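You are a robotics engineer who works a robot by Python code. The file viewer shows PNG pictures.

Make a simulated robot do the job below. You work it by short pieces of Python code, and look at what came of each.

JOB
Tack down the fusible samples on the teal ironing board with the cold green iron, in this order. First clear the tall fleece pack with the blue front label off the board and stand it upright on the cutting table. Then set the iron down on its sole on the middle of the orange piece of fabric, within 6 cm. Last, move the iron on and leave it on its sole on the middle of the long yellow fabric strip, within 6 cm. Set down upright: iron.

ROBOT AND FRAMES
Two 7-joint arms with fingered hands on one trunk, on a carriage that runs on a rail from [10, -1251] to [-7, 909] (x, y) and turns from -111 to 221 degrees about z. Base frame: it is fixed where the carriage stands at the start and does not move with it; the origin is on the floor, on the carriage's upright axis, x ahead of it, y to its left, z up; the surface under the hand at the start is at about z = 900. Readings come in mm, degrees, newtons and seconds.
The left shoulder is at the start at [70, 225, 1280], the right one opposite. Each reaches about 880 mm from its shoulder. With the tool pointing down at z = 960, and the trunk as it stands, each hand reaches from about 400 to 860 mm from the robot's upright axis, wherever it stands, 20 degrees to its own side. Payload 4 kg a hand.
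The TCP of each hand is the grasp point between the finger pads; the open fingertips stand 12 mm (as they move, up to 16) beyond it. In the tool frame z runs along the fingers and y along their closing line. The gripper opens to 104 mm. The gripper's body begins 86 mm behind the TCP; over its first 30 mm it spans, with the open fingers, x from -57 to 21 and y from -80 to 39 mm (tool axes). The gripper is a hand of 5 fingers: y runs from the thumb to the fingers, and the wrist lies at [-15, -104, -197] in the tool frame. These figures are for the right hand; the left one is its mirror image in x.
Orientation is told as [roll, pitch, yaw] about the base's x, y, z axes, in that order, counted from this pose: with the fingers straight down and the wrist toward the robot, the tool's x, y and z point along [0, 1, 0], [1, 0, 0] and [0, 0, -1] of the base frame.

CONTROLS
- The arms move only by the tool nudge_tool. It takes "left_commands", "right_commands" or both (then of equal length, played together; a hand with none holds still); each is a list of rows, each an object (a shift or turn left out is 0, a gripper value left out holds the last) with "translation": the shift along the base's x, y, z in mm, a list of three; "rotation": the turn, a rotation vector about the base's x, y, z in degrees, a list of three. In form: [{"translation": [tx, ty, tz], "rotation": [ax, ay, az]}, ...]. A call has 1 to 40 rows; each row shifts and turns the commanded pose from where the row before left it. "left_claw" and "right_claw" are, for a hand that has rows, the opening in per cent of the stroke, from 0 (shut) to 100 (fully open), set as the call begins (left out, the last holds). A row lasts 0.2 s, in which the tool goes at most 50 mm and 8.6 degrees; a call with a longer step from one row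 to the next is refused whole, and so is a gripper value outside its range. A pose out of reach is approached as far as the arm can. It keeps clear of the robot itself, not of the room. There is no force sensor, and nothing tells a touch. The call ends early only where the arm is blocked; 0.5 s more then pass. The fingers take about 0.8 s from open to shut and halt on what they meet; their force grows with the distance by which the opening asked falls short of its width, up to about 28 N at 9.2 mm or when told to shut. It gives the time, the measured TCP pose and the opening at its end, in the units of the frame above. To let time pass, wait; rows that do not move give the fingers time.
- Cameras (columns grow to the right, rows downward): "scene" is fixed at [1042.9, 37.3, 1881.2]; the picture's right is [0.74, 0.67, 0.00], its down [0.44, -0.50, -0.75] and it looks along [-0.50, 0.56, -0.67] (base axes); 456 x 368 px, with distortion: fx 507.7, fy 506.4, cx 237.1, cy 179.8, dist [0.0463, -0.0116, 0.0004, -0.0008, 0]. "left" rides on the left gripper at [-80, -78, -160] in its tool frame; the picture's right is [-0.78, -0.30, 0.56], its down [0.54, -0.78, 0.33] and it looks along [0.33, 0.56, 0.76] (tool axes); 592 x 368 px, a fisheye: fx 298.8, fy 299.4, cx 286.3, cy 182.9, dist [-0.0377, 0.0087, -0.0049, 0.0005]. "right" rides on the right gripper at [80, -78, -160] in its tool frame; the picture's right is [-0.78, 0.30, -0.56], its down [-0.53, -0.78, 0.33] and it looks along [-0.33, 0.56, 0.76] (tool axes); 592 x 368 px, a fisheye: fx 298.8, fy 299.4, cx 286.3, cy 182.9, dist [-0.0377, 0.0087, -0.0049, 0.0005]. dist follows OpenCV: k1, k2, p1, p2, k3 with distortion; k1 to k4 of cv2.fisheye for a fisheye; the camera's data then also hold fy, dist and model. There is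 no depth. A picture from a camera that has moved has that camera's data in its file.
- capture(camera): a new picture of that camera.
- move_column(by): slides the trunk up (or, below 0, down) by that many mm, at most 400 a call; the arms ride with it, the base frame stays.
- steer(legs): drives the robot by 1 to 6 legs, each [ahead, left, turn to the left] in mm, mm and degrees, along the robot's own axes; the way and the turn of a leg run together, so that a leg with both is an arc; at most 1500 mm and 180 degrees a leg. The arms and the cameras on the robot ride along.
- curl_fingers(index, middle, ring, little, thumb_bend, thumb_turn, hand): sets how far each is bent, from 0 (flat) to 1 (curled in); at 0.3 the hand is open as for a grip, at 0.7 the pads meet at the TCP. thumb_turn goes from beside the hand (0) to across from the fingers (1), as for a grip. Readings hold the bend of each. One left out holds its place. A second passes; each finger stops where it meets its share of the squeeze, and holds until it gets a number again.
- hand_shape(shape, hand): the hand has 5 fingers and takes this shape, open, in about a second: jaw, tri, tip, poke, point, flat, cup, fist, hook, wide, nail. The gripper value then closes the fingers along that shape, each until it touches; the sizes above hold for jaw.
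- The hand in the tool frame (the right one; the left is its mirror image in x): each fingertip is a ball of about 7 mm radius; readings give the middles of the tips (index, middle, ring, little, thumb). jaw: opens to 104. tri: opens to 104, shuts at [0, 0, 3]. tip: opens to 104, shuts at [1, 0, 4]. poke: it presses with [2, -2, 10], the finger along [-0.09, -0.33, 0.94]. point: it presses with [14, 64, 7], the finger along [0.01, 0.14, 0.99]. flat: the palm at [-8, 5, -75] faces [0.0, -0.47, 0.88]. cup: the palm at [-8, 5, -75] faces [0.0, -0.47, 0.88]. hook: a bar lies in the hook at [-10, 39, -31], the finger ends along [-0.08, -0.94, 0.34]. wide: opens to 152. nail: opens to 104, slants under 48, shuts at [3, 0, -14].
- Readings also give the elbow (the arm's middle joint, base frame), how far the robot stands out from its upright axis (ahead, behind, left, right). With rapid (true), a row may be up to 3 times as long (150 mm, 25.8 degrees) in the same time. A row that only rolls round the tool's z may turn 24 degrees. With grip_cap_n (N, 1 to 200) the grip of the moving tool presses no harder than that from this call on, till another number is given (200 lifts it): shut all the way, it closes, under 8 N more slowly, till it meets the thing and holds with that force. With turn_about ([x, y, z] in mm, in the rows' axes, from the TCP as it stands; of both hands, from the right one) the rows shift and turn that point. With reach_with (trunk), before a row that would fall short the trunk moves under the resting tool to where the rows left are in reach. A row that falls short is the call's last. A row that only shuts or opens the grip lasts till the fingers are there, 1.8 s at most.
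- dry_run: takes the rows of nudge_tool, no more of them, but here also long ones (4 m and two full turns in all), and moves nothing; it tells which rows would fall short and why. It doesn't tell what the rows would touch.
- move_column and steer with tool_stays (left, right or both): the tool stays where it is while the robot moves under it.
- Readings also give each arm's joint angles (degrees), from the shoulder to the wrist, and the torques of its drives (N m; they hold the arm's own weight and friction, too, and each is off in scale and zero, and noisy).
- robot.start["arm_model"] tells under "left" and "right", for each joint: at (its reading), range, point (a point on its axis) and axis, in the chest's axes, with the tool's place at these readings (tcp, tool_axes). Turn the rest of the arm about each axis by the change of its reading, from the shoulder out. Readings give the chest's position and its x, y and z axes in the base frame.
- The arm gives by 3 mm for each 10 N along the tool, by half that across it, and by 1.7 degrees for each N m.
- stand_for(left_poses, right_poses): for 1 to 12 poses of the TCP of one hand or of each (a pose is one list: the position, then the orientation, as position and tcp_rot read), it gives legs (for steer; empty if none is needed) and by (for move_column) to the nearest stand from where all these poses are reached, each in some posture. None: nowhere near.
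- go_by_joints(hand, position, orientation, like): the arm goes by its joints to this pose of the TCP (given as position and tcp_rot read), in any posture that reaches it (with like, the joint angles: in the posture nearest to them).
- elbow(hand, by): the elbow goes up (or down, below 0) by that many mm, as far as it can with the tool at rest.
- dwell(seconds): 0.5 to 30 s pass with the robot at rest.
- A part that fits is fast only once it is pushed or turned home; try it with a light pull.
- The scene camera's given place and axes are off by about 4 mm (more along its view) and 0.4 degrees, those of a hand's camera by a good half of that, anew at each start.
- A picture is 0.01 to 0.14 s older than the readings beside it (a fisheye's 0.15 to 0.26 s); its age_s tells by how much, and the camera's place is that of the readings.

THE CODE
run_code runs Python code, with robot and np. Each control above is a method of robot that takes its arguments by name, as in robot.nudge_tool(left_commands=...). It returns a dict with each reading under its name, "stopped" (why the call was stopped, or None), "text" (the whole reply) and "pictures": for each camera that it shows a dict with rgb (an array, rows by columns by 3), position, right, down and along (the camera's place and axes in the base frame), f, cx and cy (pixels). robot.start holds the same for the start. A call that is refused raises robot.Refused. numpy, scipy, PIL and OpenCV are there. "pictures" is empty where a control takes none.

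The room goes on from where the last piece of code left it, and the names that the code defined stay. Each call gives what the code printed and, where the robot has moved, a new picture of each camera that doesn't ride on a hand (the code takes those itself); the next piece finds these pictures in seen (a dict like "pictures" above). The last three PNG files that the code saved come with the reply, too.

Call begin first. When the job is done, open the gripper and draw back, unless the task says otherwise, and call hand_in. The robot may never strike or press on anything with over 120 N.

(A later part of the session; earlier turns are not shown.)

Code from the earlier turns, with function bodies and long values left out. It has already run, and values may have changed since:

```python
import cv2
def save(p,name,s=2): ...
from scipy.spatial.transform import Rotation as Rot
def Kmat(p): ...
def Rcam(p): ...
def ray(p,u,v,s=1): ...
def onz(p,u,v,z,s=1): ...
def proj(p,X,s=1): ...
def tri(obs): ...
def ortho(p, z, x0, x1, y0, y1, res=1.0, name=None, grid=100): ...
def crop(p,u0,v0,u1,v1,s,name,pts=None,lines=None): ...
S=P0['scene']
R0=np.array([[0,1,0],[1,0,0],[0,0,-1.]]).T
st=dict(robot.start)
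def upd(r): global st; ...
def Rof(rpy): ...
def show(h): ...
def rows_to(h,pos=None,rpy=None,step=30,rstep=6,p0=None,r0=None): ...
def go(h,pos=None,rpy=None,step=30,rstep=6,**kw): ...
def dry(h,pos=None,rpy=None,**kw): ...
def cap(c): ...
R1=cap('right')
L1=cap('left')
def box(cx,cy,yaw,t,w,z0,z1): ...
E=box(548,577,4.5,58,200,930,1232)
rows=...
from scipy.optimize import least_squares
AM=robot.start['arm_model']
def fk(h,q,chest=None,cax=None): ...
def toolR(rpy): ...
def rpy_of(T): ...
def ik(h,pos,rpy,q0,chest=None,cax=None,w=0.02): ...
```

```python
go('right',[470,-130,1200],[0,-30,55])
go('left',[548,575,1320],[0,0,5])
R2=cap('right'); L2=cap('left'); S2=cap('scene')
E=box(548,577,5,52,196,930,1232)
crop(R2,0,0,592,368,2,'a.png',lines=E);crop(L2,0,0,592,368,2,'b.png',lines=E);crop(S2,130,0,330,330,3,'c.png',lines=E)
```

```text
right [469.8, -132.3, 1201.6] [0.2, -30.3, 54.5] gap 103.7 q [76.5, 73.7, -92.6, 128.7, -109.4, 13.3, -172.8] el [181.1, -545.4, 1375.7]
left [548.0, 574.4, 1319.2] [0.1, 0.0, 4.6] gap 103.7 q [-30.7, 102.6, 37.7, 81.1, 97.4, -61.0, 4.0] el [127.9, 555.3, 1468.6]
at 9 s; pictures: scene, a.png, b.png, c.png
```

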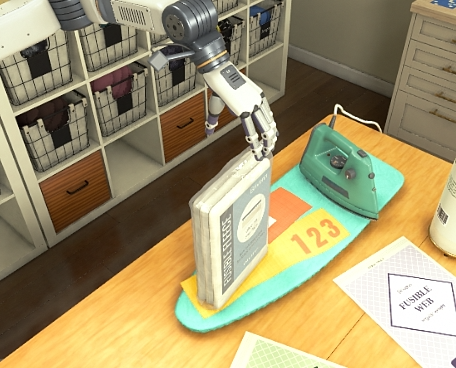

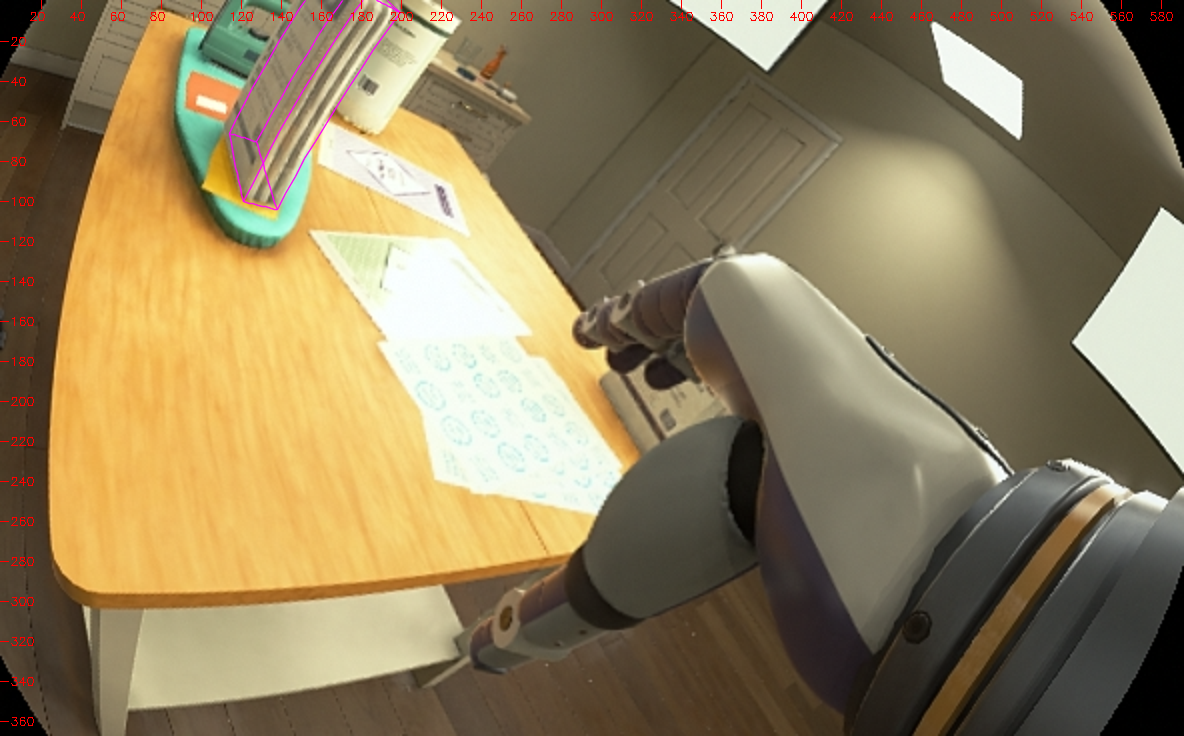

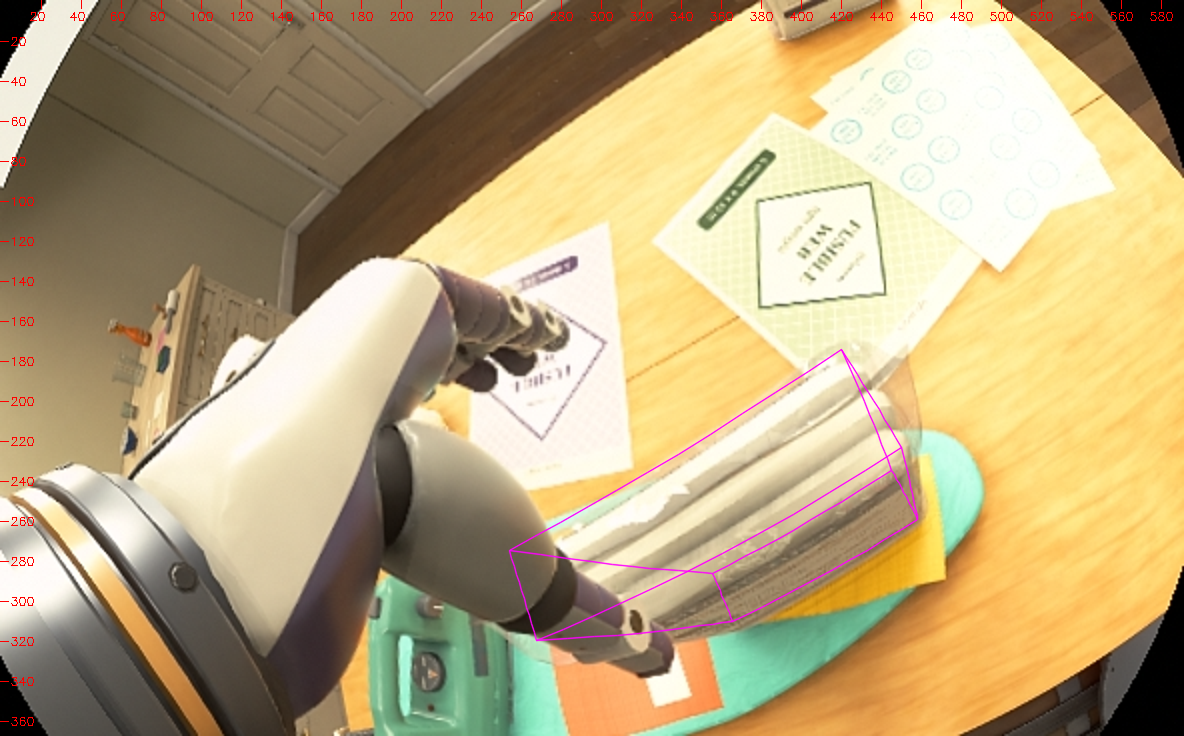

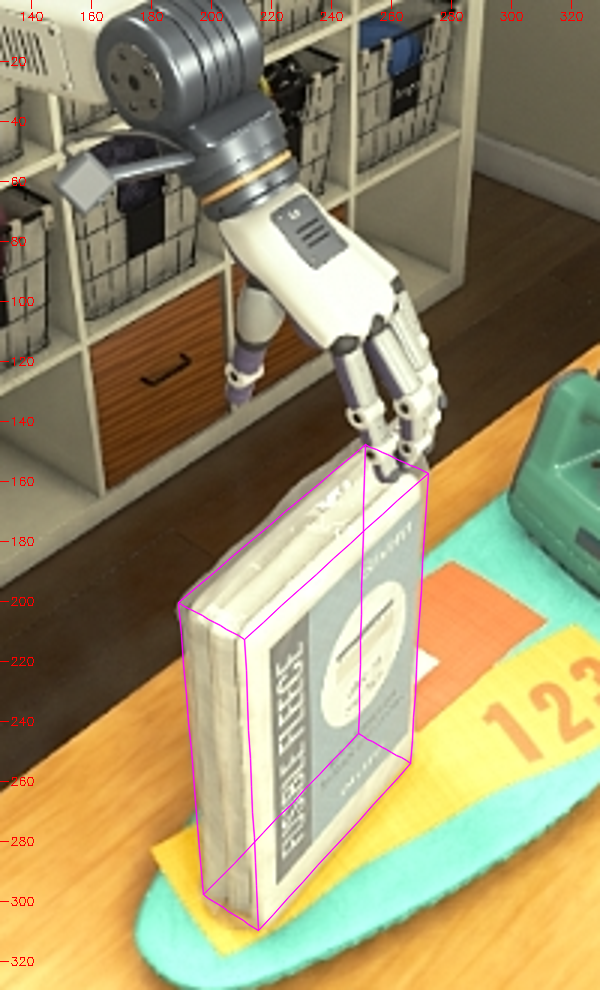

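```python
go('left',[547,574,1255],[0,0,5.3],step=20)
La=cap('left')
go('left',[547,574,1200],[0,0,5.3],step=12)
L3=cap('left'); S3=cap('scene')
crop(La,0,0,592,368,2,'a.png',lines=E);crop(L3,0,0,592,368,2,'b.png',lines=E);crop(S3,130,30,330,330,3,'c.png',lines=E)
print(st['left_joint torques'])
```

```text
left [546.3, 573.8, 1255.0] [0.0, 0.1, 5.5] gap 103.7 q [-34.4, 99.6, 33.9, 84.6, 93.7, -53.2, 7.0] el [122.1, 557.0, 1452.0]
left [548.3, 574.2, 1200.5] [0.0, 0.1, 5.5] gap 103.7 q [-39.8, 99.5, 30.7, 85.1, 93.4, -44.5, 7.9] el [126.0, 557.8, 1443.7]
[10.71, 11.45, 6.36, -0.47, -0.16, 0.62, 0.03]
at 12 s; pictures: scene, a.png, b.png, c.png
```

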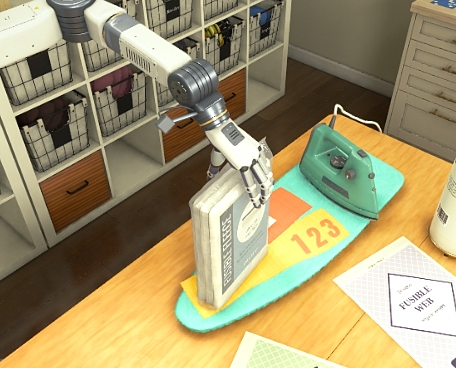

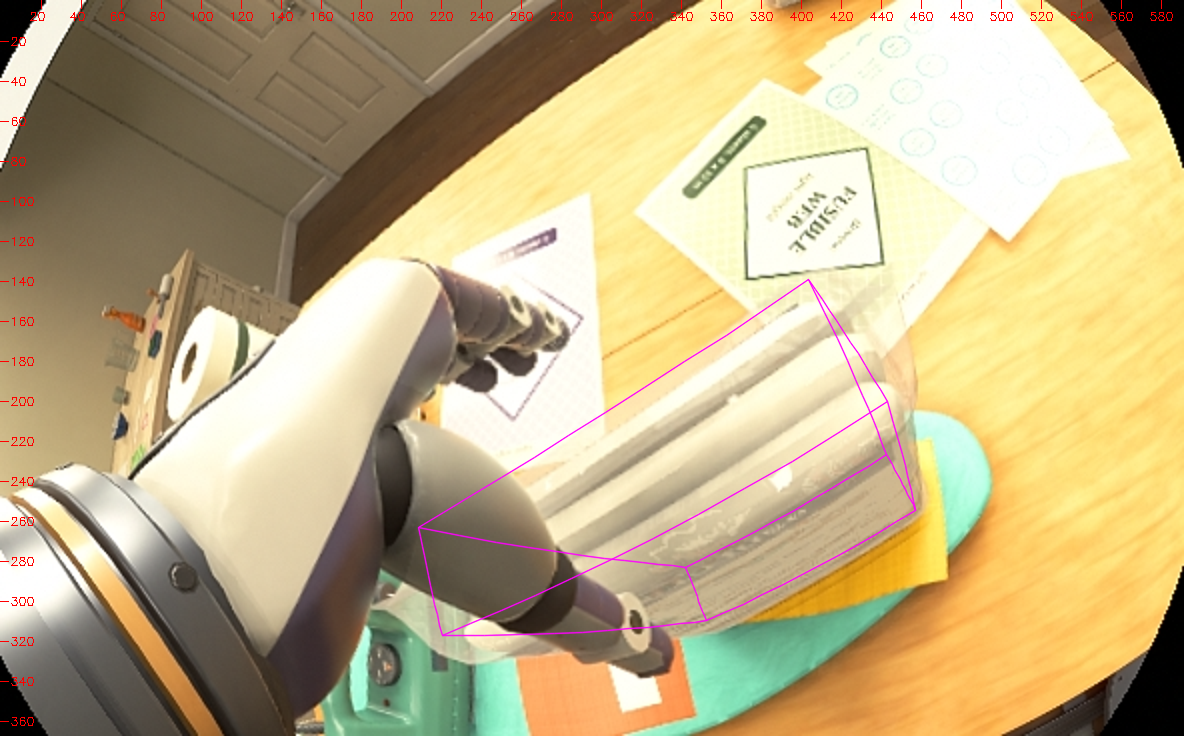

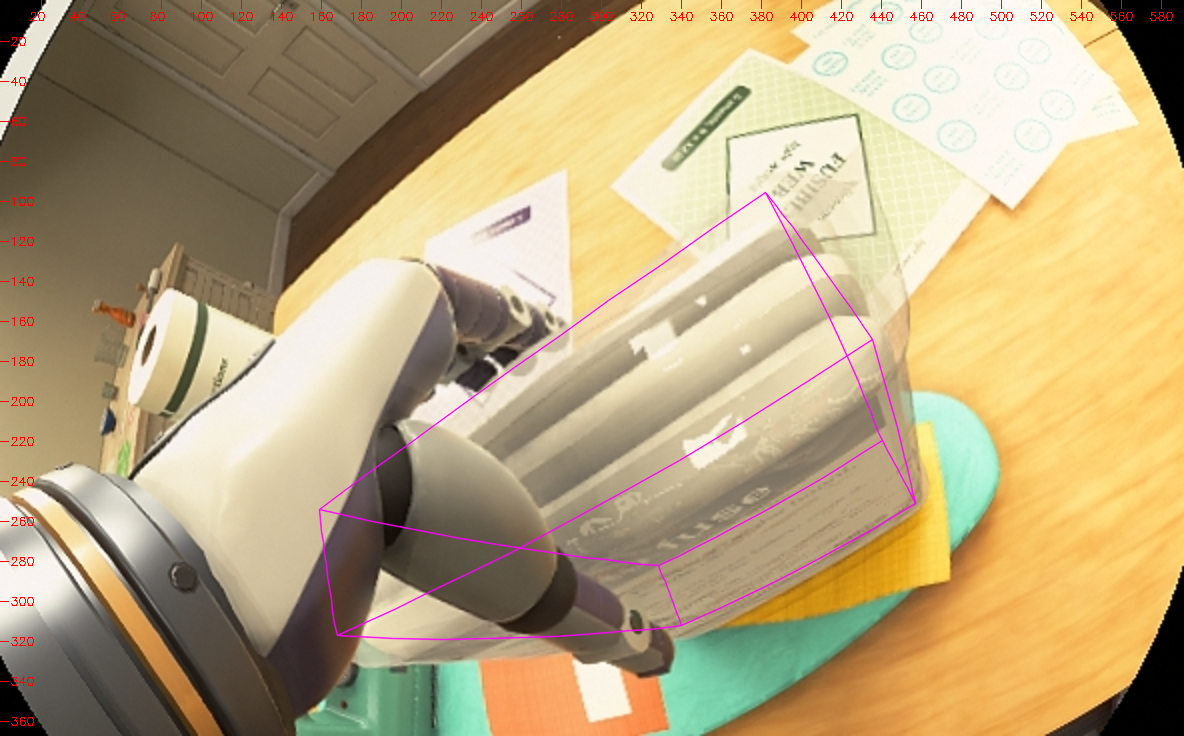

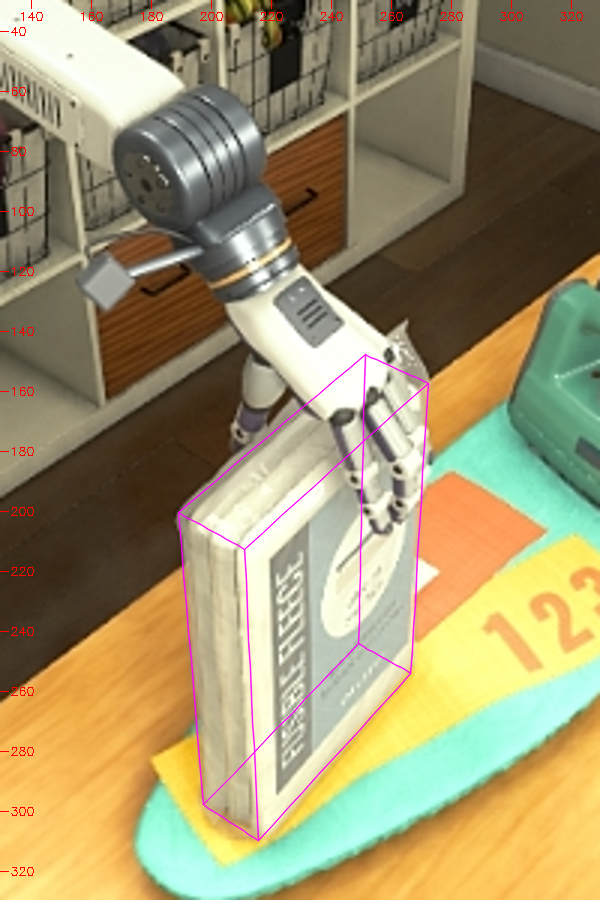

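```python
Z=[{'translation':[0,0,0]}]
def claw(h,v,n=3,**kw):
    r=upd(robot.nudge_tool(**{h+'_commands':Z*n,h+'_claw':v},**kw)); show(h); print(st[h+'_bend'],st[h+'_fingertips'],st[h+'_joint torques']); return r
claw('left',70,grip_cap_n=7)
claw('left',0,n=8,grip_cap_n=7)
L4=cap('left'); S4=cap('scene')
crop(L4,0,0,592,368,2,'b.png',lines=E);crop(S4,130,30,330,330,3,'c.png',lines=E)
```

```text
left [548.4, 574.3, 1200.5] [0.0, 0.1, 5.5] gap 74.0 q [-39.8, 99.5, 30.7, 85.1, 93.4, -44.5, 7.9] el [126.0, 557.8, 1443.7]
[0.42, 0.42, 0.42, 0.43, 0.42, 0.99] [[-6.3, 44.0, 4.1], [10.9, 43.3, 4.3], [26.7, 44.1, -0.2], [42.0, 44.6, -13.4], [0.2, -43.9, 3.0]] [10.05, 11.43, 6.76, -1.15, -0.15, 0.8, 0.03]
left [548.4, 574.3, 1200.5] [0.0, 0.0, 5.4] gap 46.2 q [-39.8, 99.5, 30.7, 85.1, 93.4, -44.5, 7.8] el [126.0, 557.8, 1443.7]
[0.59, 0.61, 0.65, 0.67, 0.43, 0.98] [[-6.5, 20.6, 5.0], [13.0, 18.3, 3.5], [27.8, 11.5, 0.5], [43.5, 12.1, -12.3], [-2.6, -47.8, 2.9]] [10.34, 11.77, 6.63, -1.09, -0.04, 0.6, 0.08]
at 16 s; pictures: scene, b.png, c.png
```

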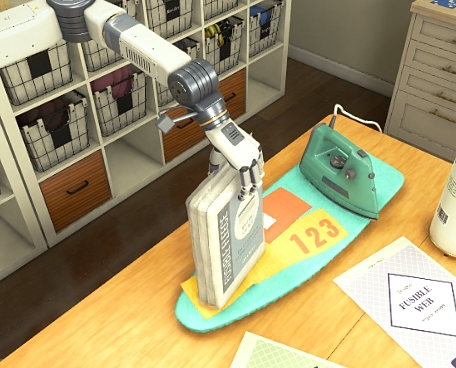

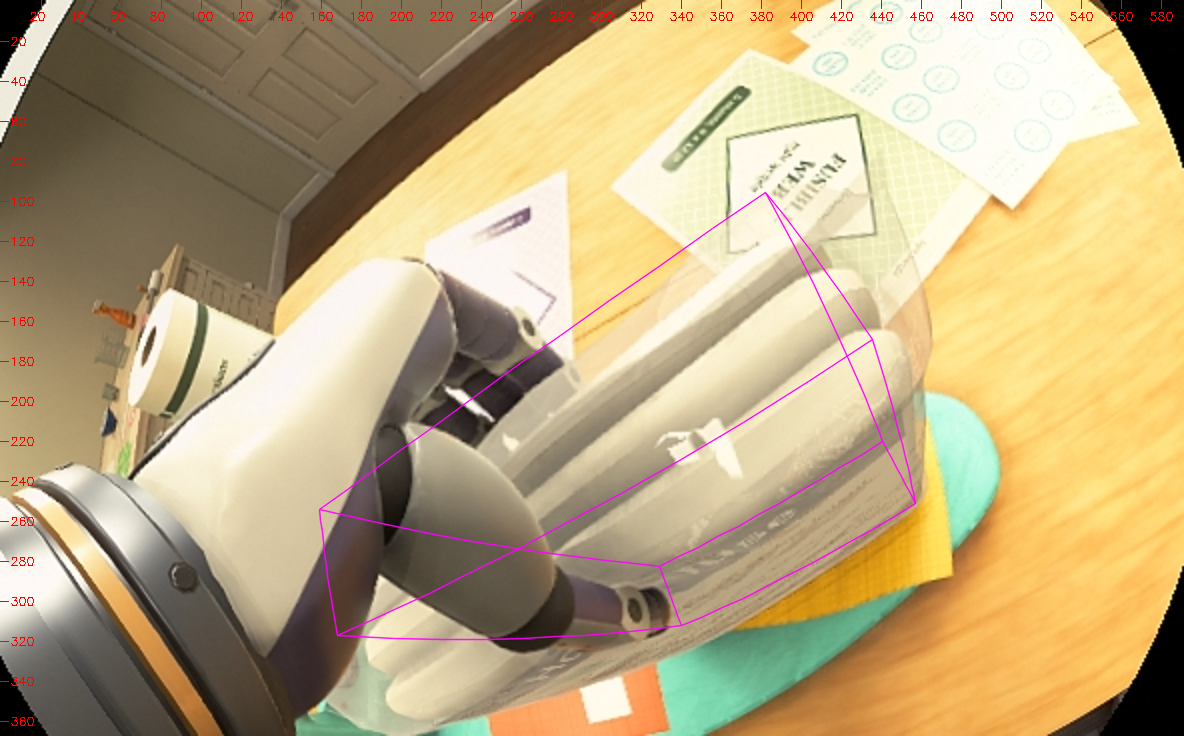

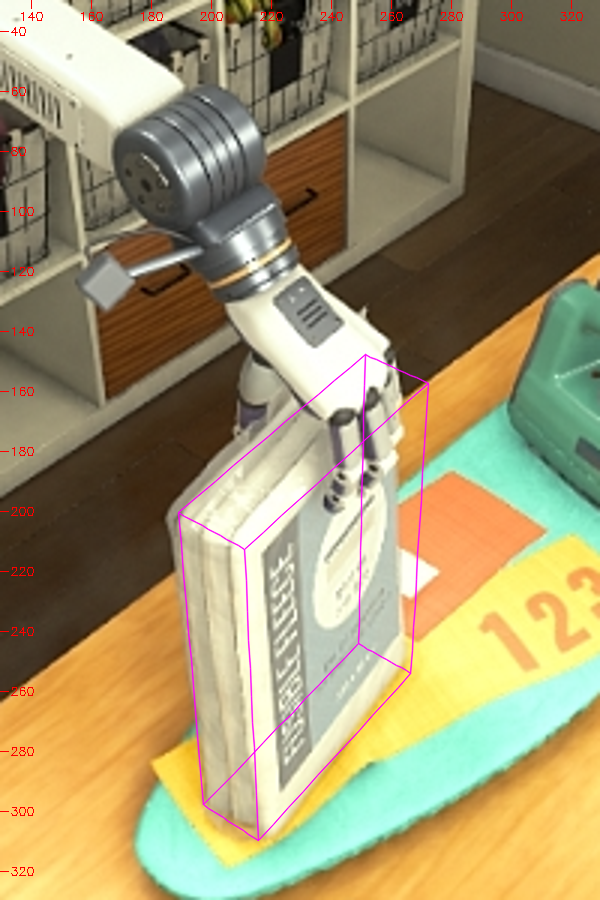

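```python
r=upd(robot.nudge_tool(left_commands=[{'translation':[1,0,4]}]*3+[{'translation':[0,0,8]}]*4,left_claw=0,grip_cap_n=12))
show('left');print(st['left_bend'],st['left_fingertips'],st['left_joint torques'])
L5=cap('left'); S5=cap('scene'); R5=cap('right')
E2=box(537,577,10,52,196,974,1276)
crop(R5,40,0,260,150,5,'a.png',lines=E2);crop(L5,0,0,592,368,2,'b.png',lines=E2);crop(S5,130,30,330,330,3,'c.png',lines=E2)
```

```text
left [550.5, 573.9, 1245.3] [0.0, 0.0, 5.5] gap 23.5 q [-35.3, 100.5, 32.1, 84.0, 94.8, -50.5, 6.8] el [125.8, 558.2, 1453.1]
[0.66, 0.67, 0.69, 0.7, 0.55, 0.98] [[-6.1, 10.7, 5.1], [11.9, 10.0, 4.1], [27.7, 10.3, 0.1], [45.4, 6.6, -10.3], [-2.9, -39.8, 2.5]] [9.9, 13.05, 6.77, -1.41, -0.05, 0.96, 0.0]
at 18 s; pictures: scene, a.png, b.png, c.png
```

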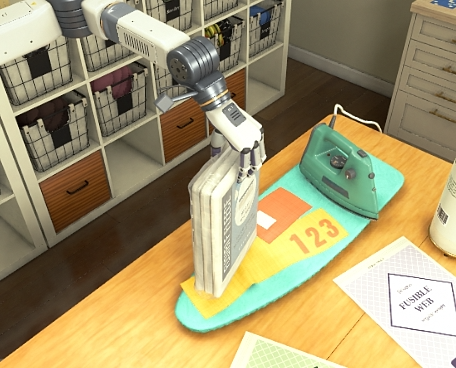

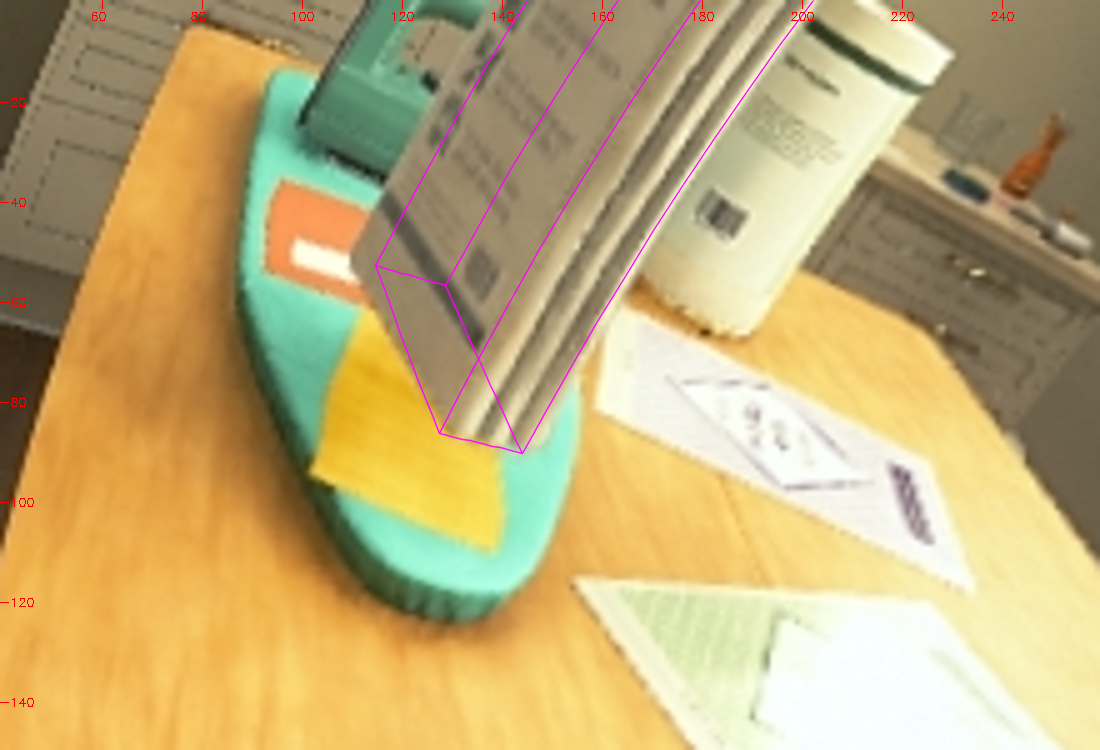

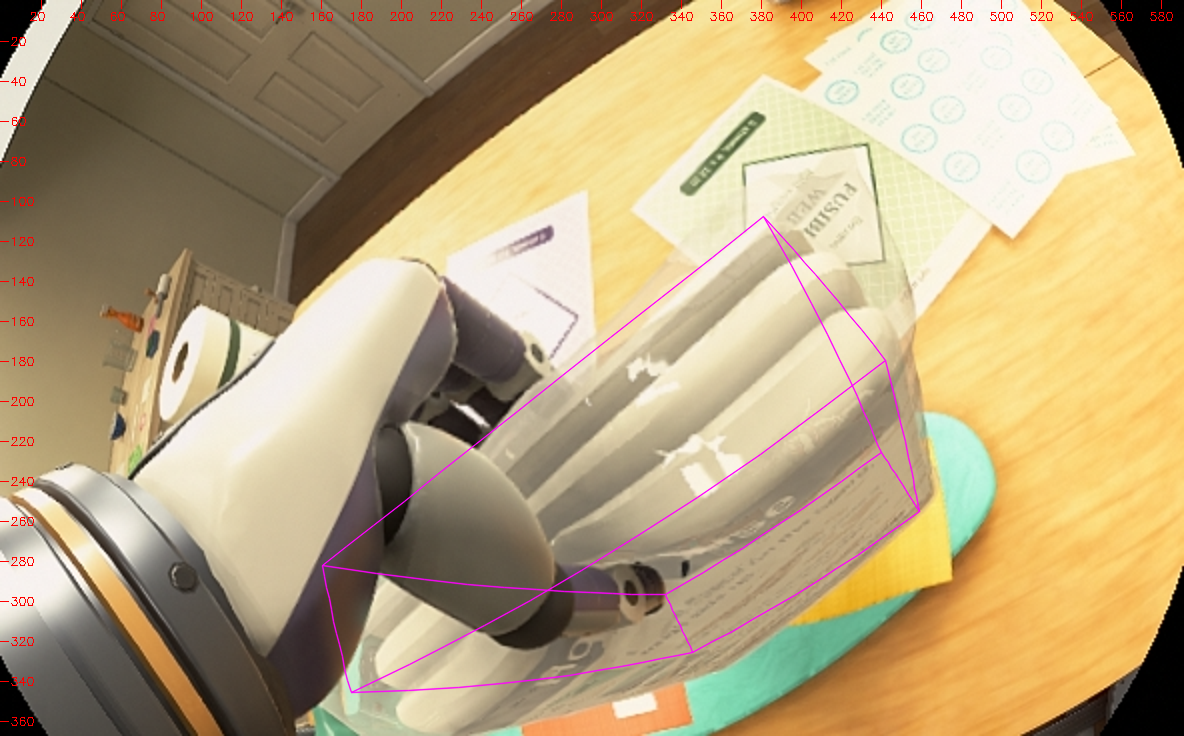

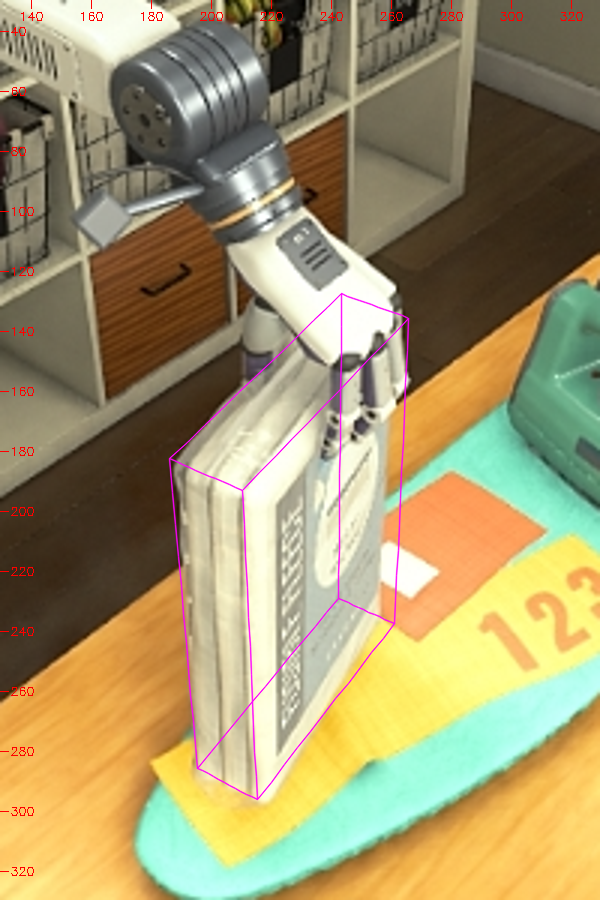

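```python
go('left',[535,215,1250],[0,0,-4],step=18)
upd(robot.dwell(seconds=1))
print(st['left_bend'],st['left_fingertips'],st['left_joint torques'])
L6=cap('left'); S6=cap('scene'); R6=cap('right')
E2=box(521,219,5,52,196,979,1281)
crop(R6,0,0,592,368,2,'a.png',lines=E2);crop(L6,0,0,592,368,2,'b.png',lines=E2);crop(S6,0,0,456,368,3,'c.png',lines=E2)
```

```text
left [534.6, 216.4, 1249.1] [-0.1, 0.2, -3.8] gap 14.9 q [-45.1, 130.8, 42.5, 120.2, 72.1, -49.8, 71.7] el [243.7, 472.5, 1559.9]
[0.66, 0.69, 0.7, 0.7, 0.55, 0.98] [[-3.5, 8.3, 4.3], [10.5, 5.6, 5.5], [27.5, 9.6, -1.2], [43.4, 6.2, -10.9], [-2.9, -38.6, 2.7]] [13.58, 3.93, 5.29, -2.78, -0.66, 0.36, 0.07]
at 24 s; pictures: scene, a.png, b.png, c.png
```

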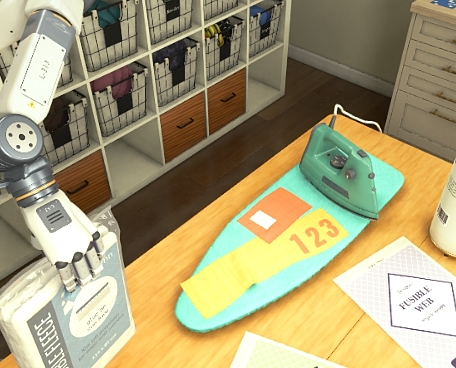

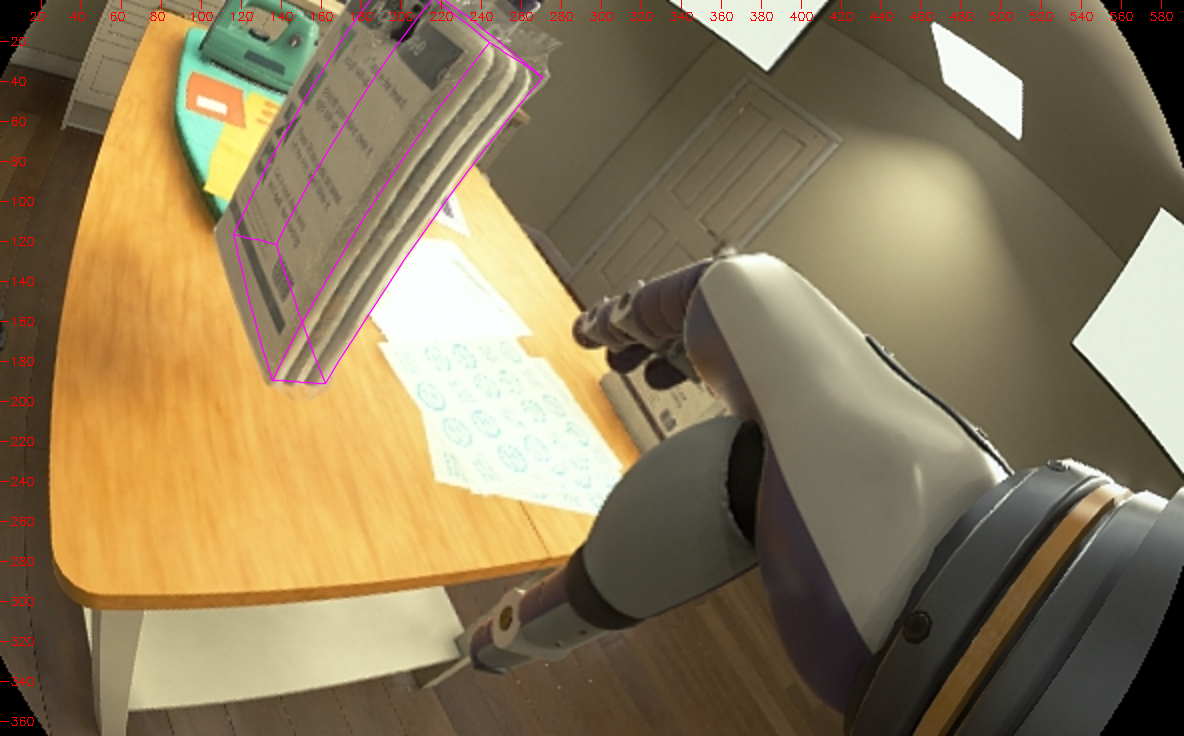

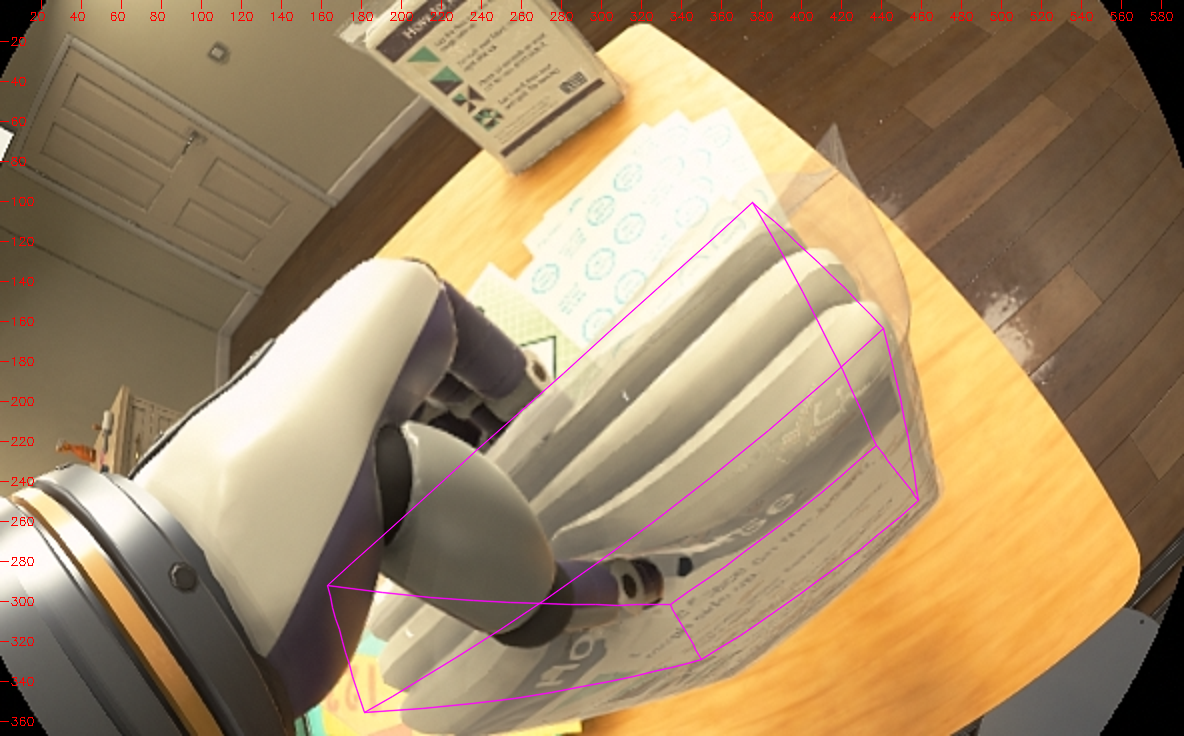

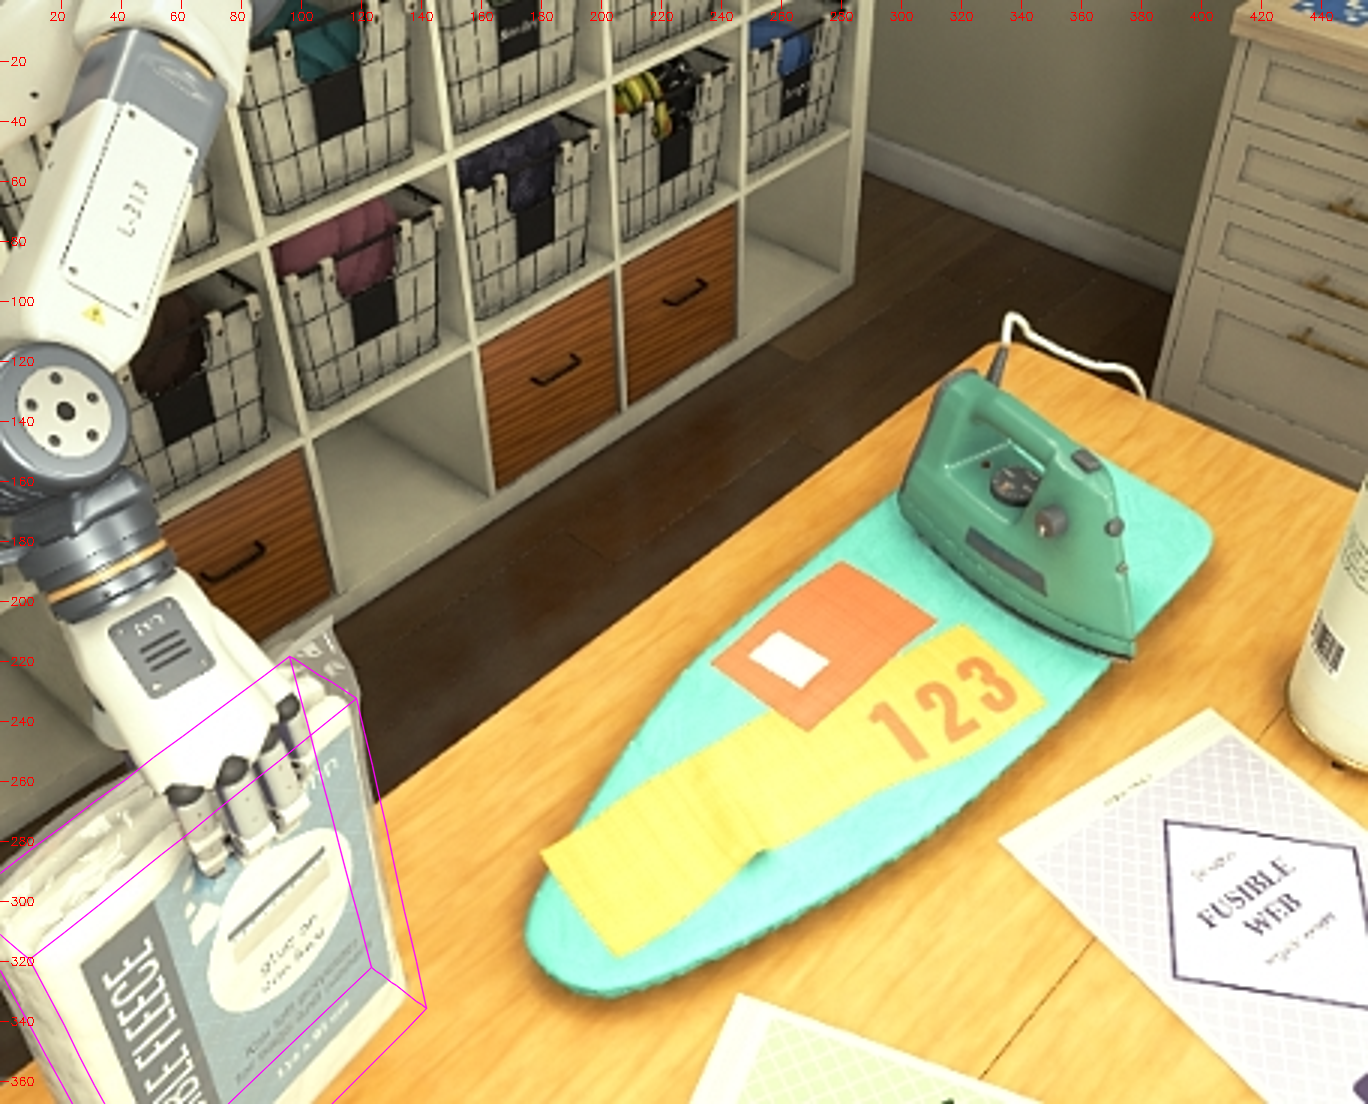

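```python
go('left',[535,215,1188],[0,0,-4],step=12)
upd(robot.dwell(seconds=0.5))
print(st['left_bend'],st['left_fingertips'],st['left_joint torques'])
L7=cap('left'); S7=cap('scene'); R7=cap('right')
E2=box(514,219,10,52,196,916,1218)
crop(R7,60,0,300,240,4,'a.png',lines=E2);crop(L7,0,0,592,368,2,'b.png',lines=E2);crop(S7,0,180,200,368,4,'c.png',lines=E2)
```

```text
left [534.4, 213.9, 1186.6] [-0.1, 0.2, -4.1] gap 14.9 q [-54.2, 131.3, 41.6, 120.6, 59.2, -47.3, 80.3] el [268.6, 472.6, 1530.1]
[0.66, 0.69, 0.7, 0.7, 0.55, 0.98] [[-3.5, 8.3, 4.3], [10.5, 5.6, 5.5], [27.5, 9.6, -1.2], [43.4, 6.2, -10.9], [-2.9, -38.6, 2.7]] [14.37, 2.84, 5.4, -1.48, -0.62, 0.2, 0.0]
at 26 s; pictures: scene, a.png, b.png, c.png
```

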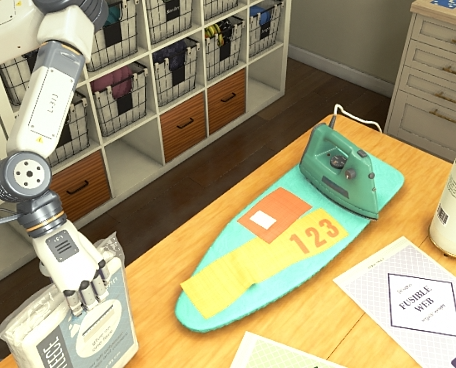

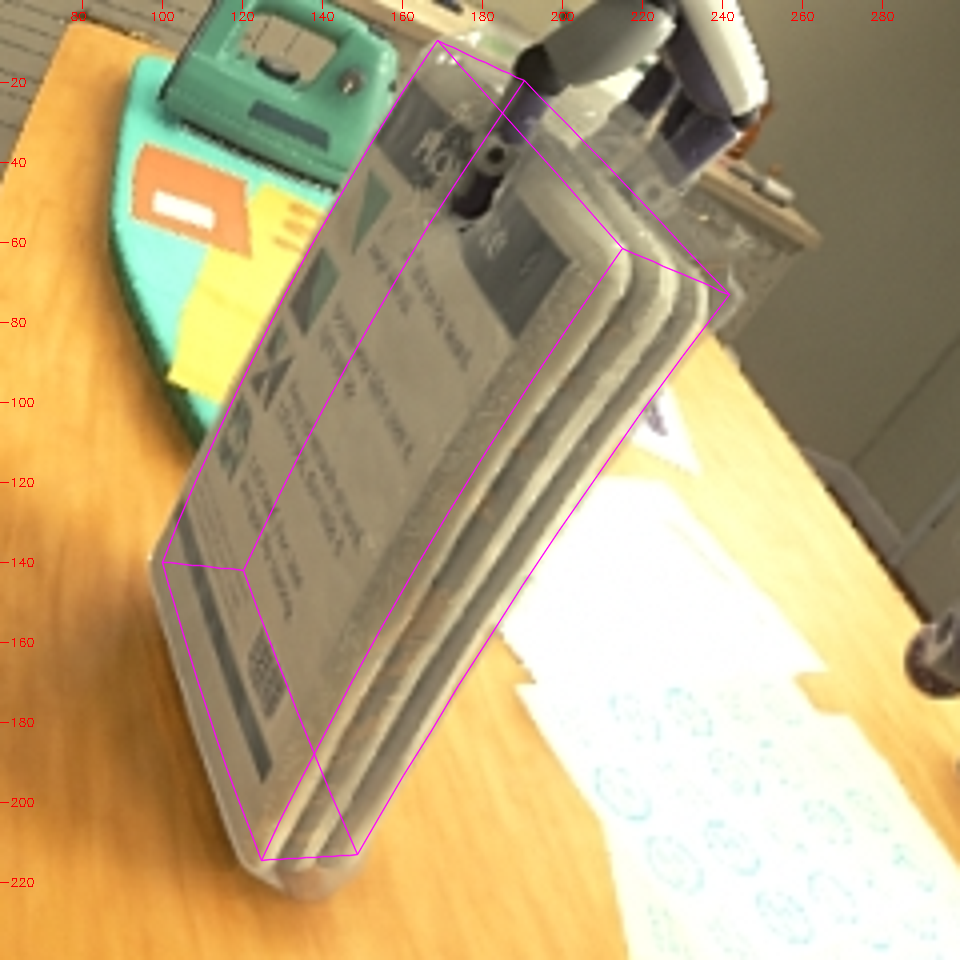

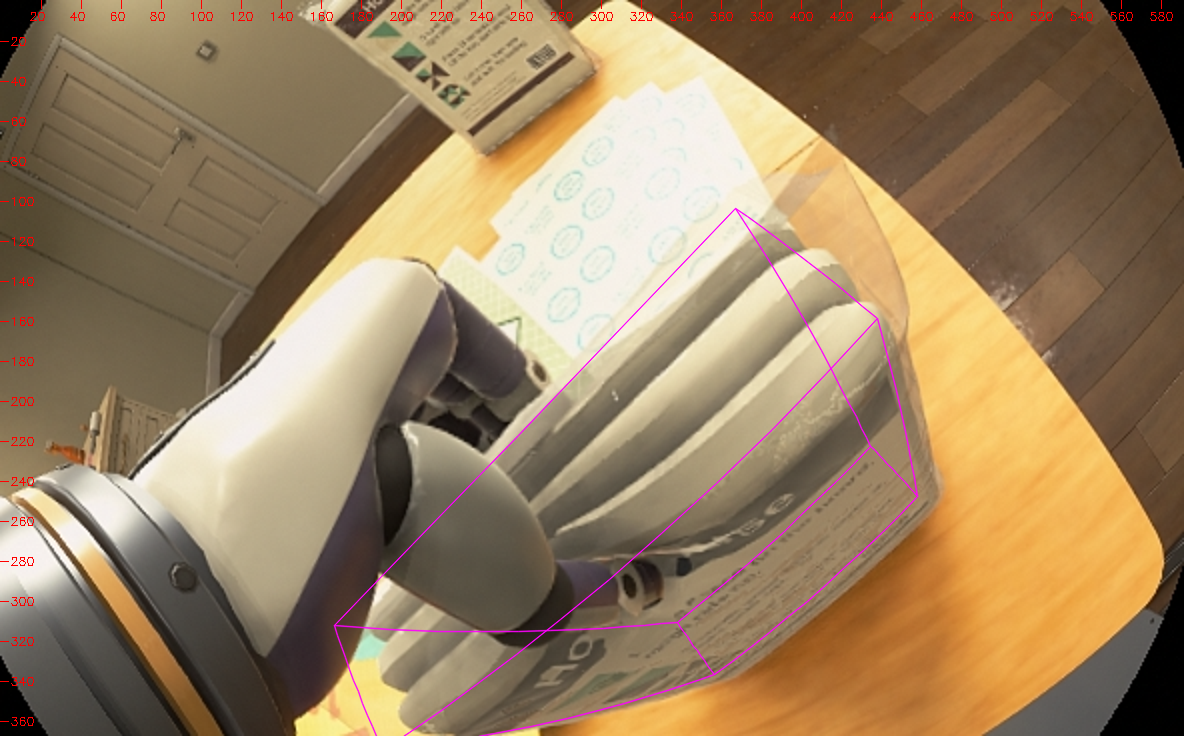

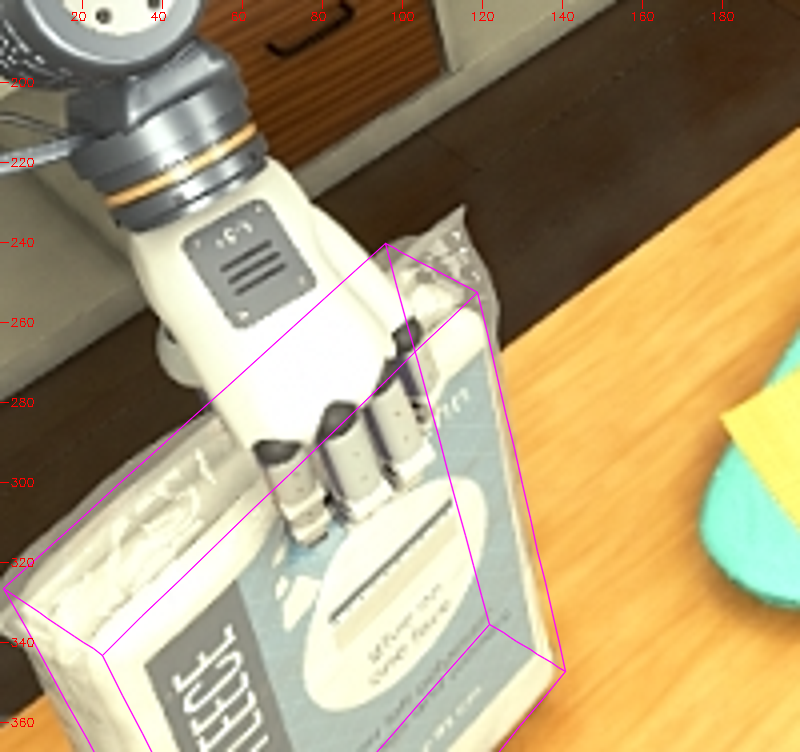

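```python
def flow(a,b,u0,v0,u1,v1):
    A=cv2.cvtColor(a['rgb'],cv2.COLOR_RGB2GRAY)[v0:v1,u0:u1].astype(np.float32);B=cv2.cvtColor(b['rgb'],cv2.COLOR_RGB2GRAY)[v0:v1,u0:u1].astype(np.float32)
    W=np.eye(2,3,dtype=np.float32)
    try:
        cc,W=cv2.findTransformECC(A,B,W,cv2.MOTION_TRANSLATION,(3,60,1e-5),None,3); return W[:,2].round(2),round(cc,3)
    except Exception as e: return None
prev=R7
for i in range(5):
    upd(robot.nudge_tool(left_commands=[{'translation':[0,0,-4]}]+Z))
    Rn=cap('right'); Ln=cap('left')
    print(st['left_position'],st['left_joint torques'],flow(prev,Rn,112,155,138,200),flow(L7,Ln,330,220,450,300),st['left_fingertips'][4])
    f=flow(prev,Rn,112,155,138,200); prev=Rn
    if f is not None and np.linalg.norm(f[0])<0.5: break
E2=box(512,219,10,52,196,900,1202)
crop(Rn,60,0,300,240,4,'a.png',lines=E2);crop(Ln,0,0,592,368,2,'b.png',lines=E2)
```

```text
[535.0, 213.9, 1182.5] [14.05, 3.72, 5.31, -1.79, -0.71, 0.27, 0.02] (array([-0.37,  1.62], dtype=float32), 0.867) (array([ 0.02, -0.27], dtype=float32), 0.926) [-2.9, -38.6, 2.7]
[533.8, 215.0, 1179.6] [13.86, 3.7, 5.16, -2.32, -0.8, 0.24, 0.1] (array([-0.57,  1.34], dtype=float32), 0.923) (array([ 0.15, -0.08], dtype=float32), 0.942) [-2.9, -38.6, 2.7]
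[535.1, 214.4, 1175.8] [13.52, 3.49, 5.22, -1.71, -0.76, 0.2, 0.1] (array([-1.06,  1.74], dtype=float32), 0.992) (array([1.23, 0.34], dtype=float32), 0.891) [-2.9, -38.6, 2.7]
[536.2, 214.0, 1170.8] [13.88, 3.25, 5.13, -2.3, -0.72, 0.12, 0.0] (array([-0.19,  1.76], dtype=float32), 0.817) (array([1.73, 0.24], dtype=float32), 0.894) [-2.9, -38.6, 2.7]
[533.3, 212.7, 1168.6] [12.99, 3.15, 4.68, -1.39, -0.58, -0.03, 0.05] (array([-0.57,  0.73], dtype=float32), 0.993) (array([2.34, 0.29], dtype=float32), 0.948) [-2.9, -38.6, 2.7]
at 29 s; pictures: scene, a.png, b.png
```

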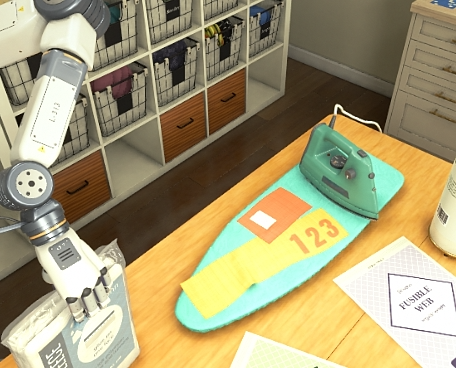

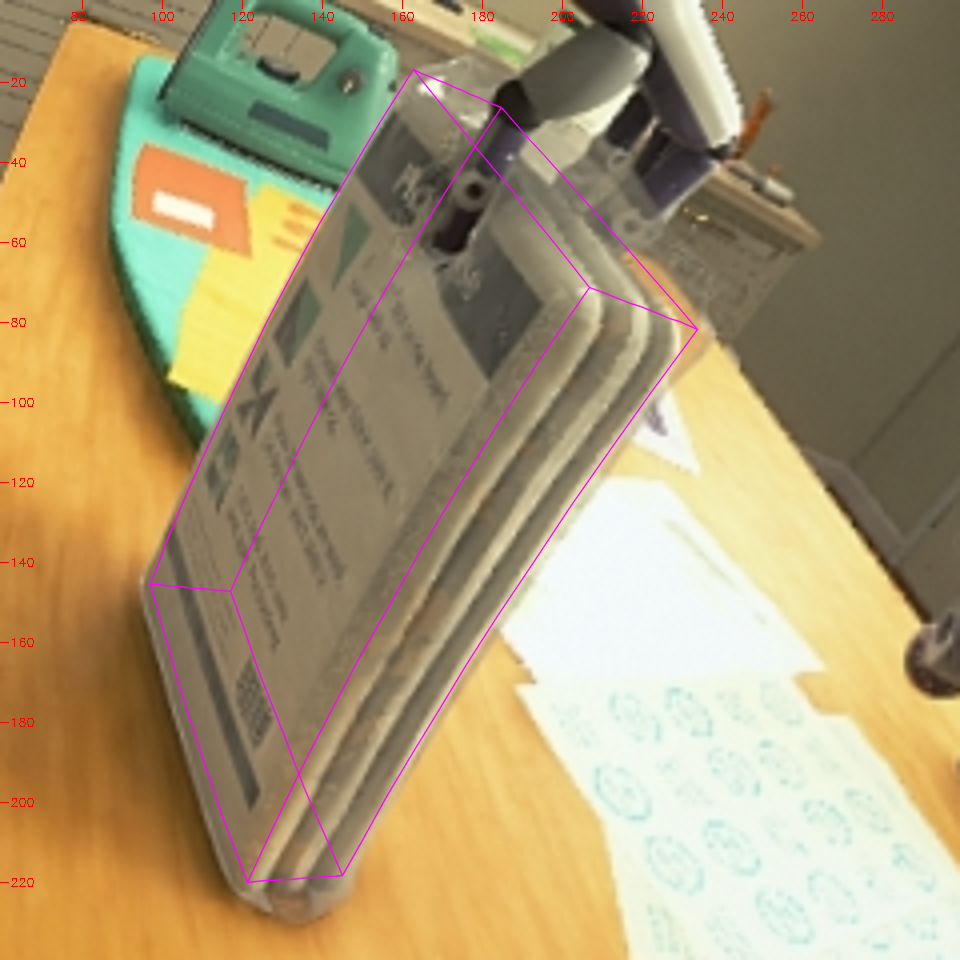

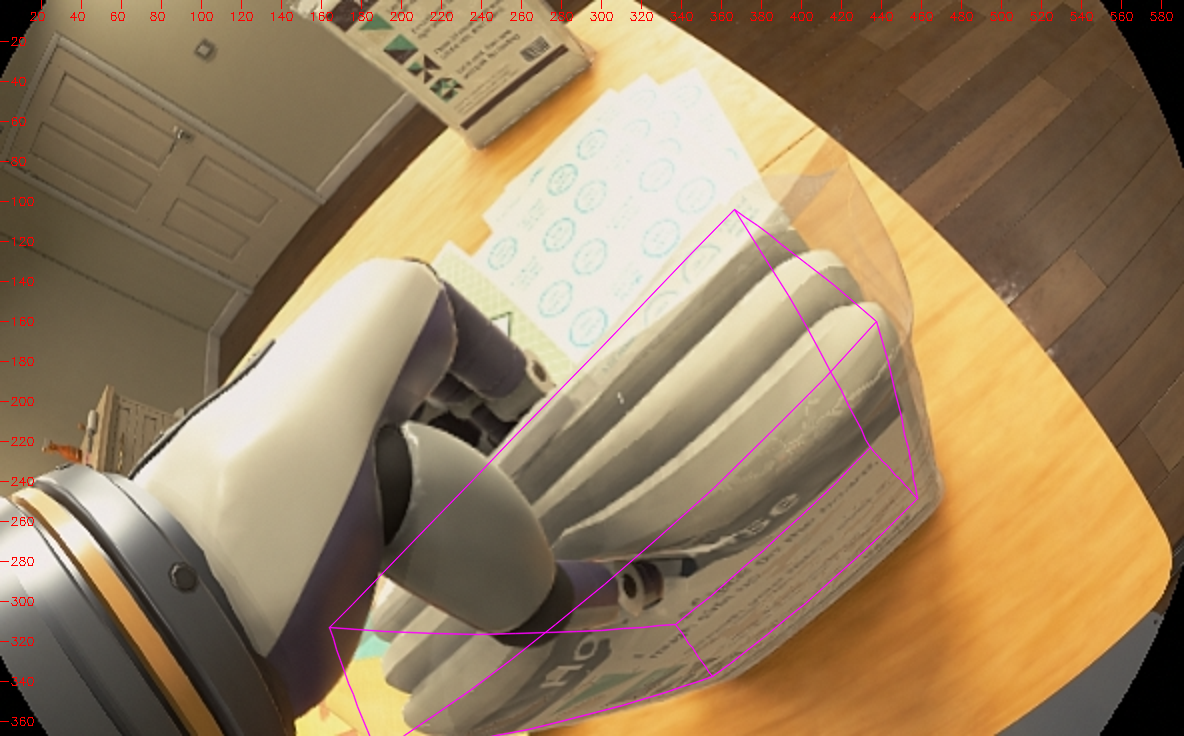

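```python
upd(robot.nudge_tool(left_commands=[{'translation':[-2,0,-2]}]+Z))
Rb=cap('right'); print(st['left_position'],st['left_joint torques'],flow(prev,Rb,112,155,138,200))
for v,dx in [(25,-3),(35,-3),(45,-3)]:
    upd(robot.nudge_tool(left_commands=[{'translation':[dx,0,0]}]+Z*2,left_claw=v))
    Rn=cap('right')
    print(v,st['left_position'],st['left_finger_gap'],st['left_bend'],[t[1] for t in st['left_fingertips']],flow(Rb,Rn,112,155,138,200),flow(Rb,Rn,180,70,228,110))
Ln=cap('left')
crop(Rn,60,0,300,240,4,'a.png',lines=E2);crop(Ln,0,0,592,368,2,'b.png',lines=E2)
```

```text
[531.1, 214.1, 1167.4] [11.96, 2.63, 3.76, -1.43, -0.47, -0.04, 0.02] (array([-0.61,  0.24], dtype=float32), 0.955)
25 [529.0, 213.7, 1166.6] 37.5 [0.55, 0.56, 0.56, 0.61, 0.55, 1.0] [26.9, 25.1, 25.3, 22.8, -30.8] (array([ 1.4, -0.2], dtype=float32), 0.97) (array([3.74, 2.11], dtype=float32), 0.967)
35 [526.8, 212.7, 1165.7] 41.6 [0.54, 0.55, 0.56, 0.59, 0.54, 0.99] [27.9, 26.2, 25.7, 23.7, -30.5] (array([ 0.84, -0.3 ], dtype=float32), 0.917) (array([2.33, 1.69], dtype=float32), 0.939)
45 [524.3, 213.0, 1166.4] 51.5 [0.5, 0.51, 0.52, 0.54, 0.5, 0.99] [33.2, 32.2, 30.1, 30.5, -34.8] (array([-0.62, -1.33], dtype=float32), 0.882) (array([1.15, 1.14], dtype=float32), 0.967)
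at 33 s; pictures: scene, a.png, b.png
```

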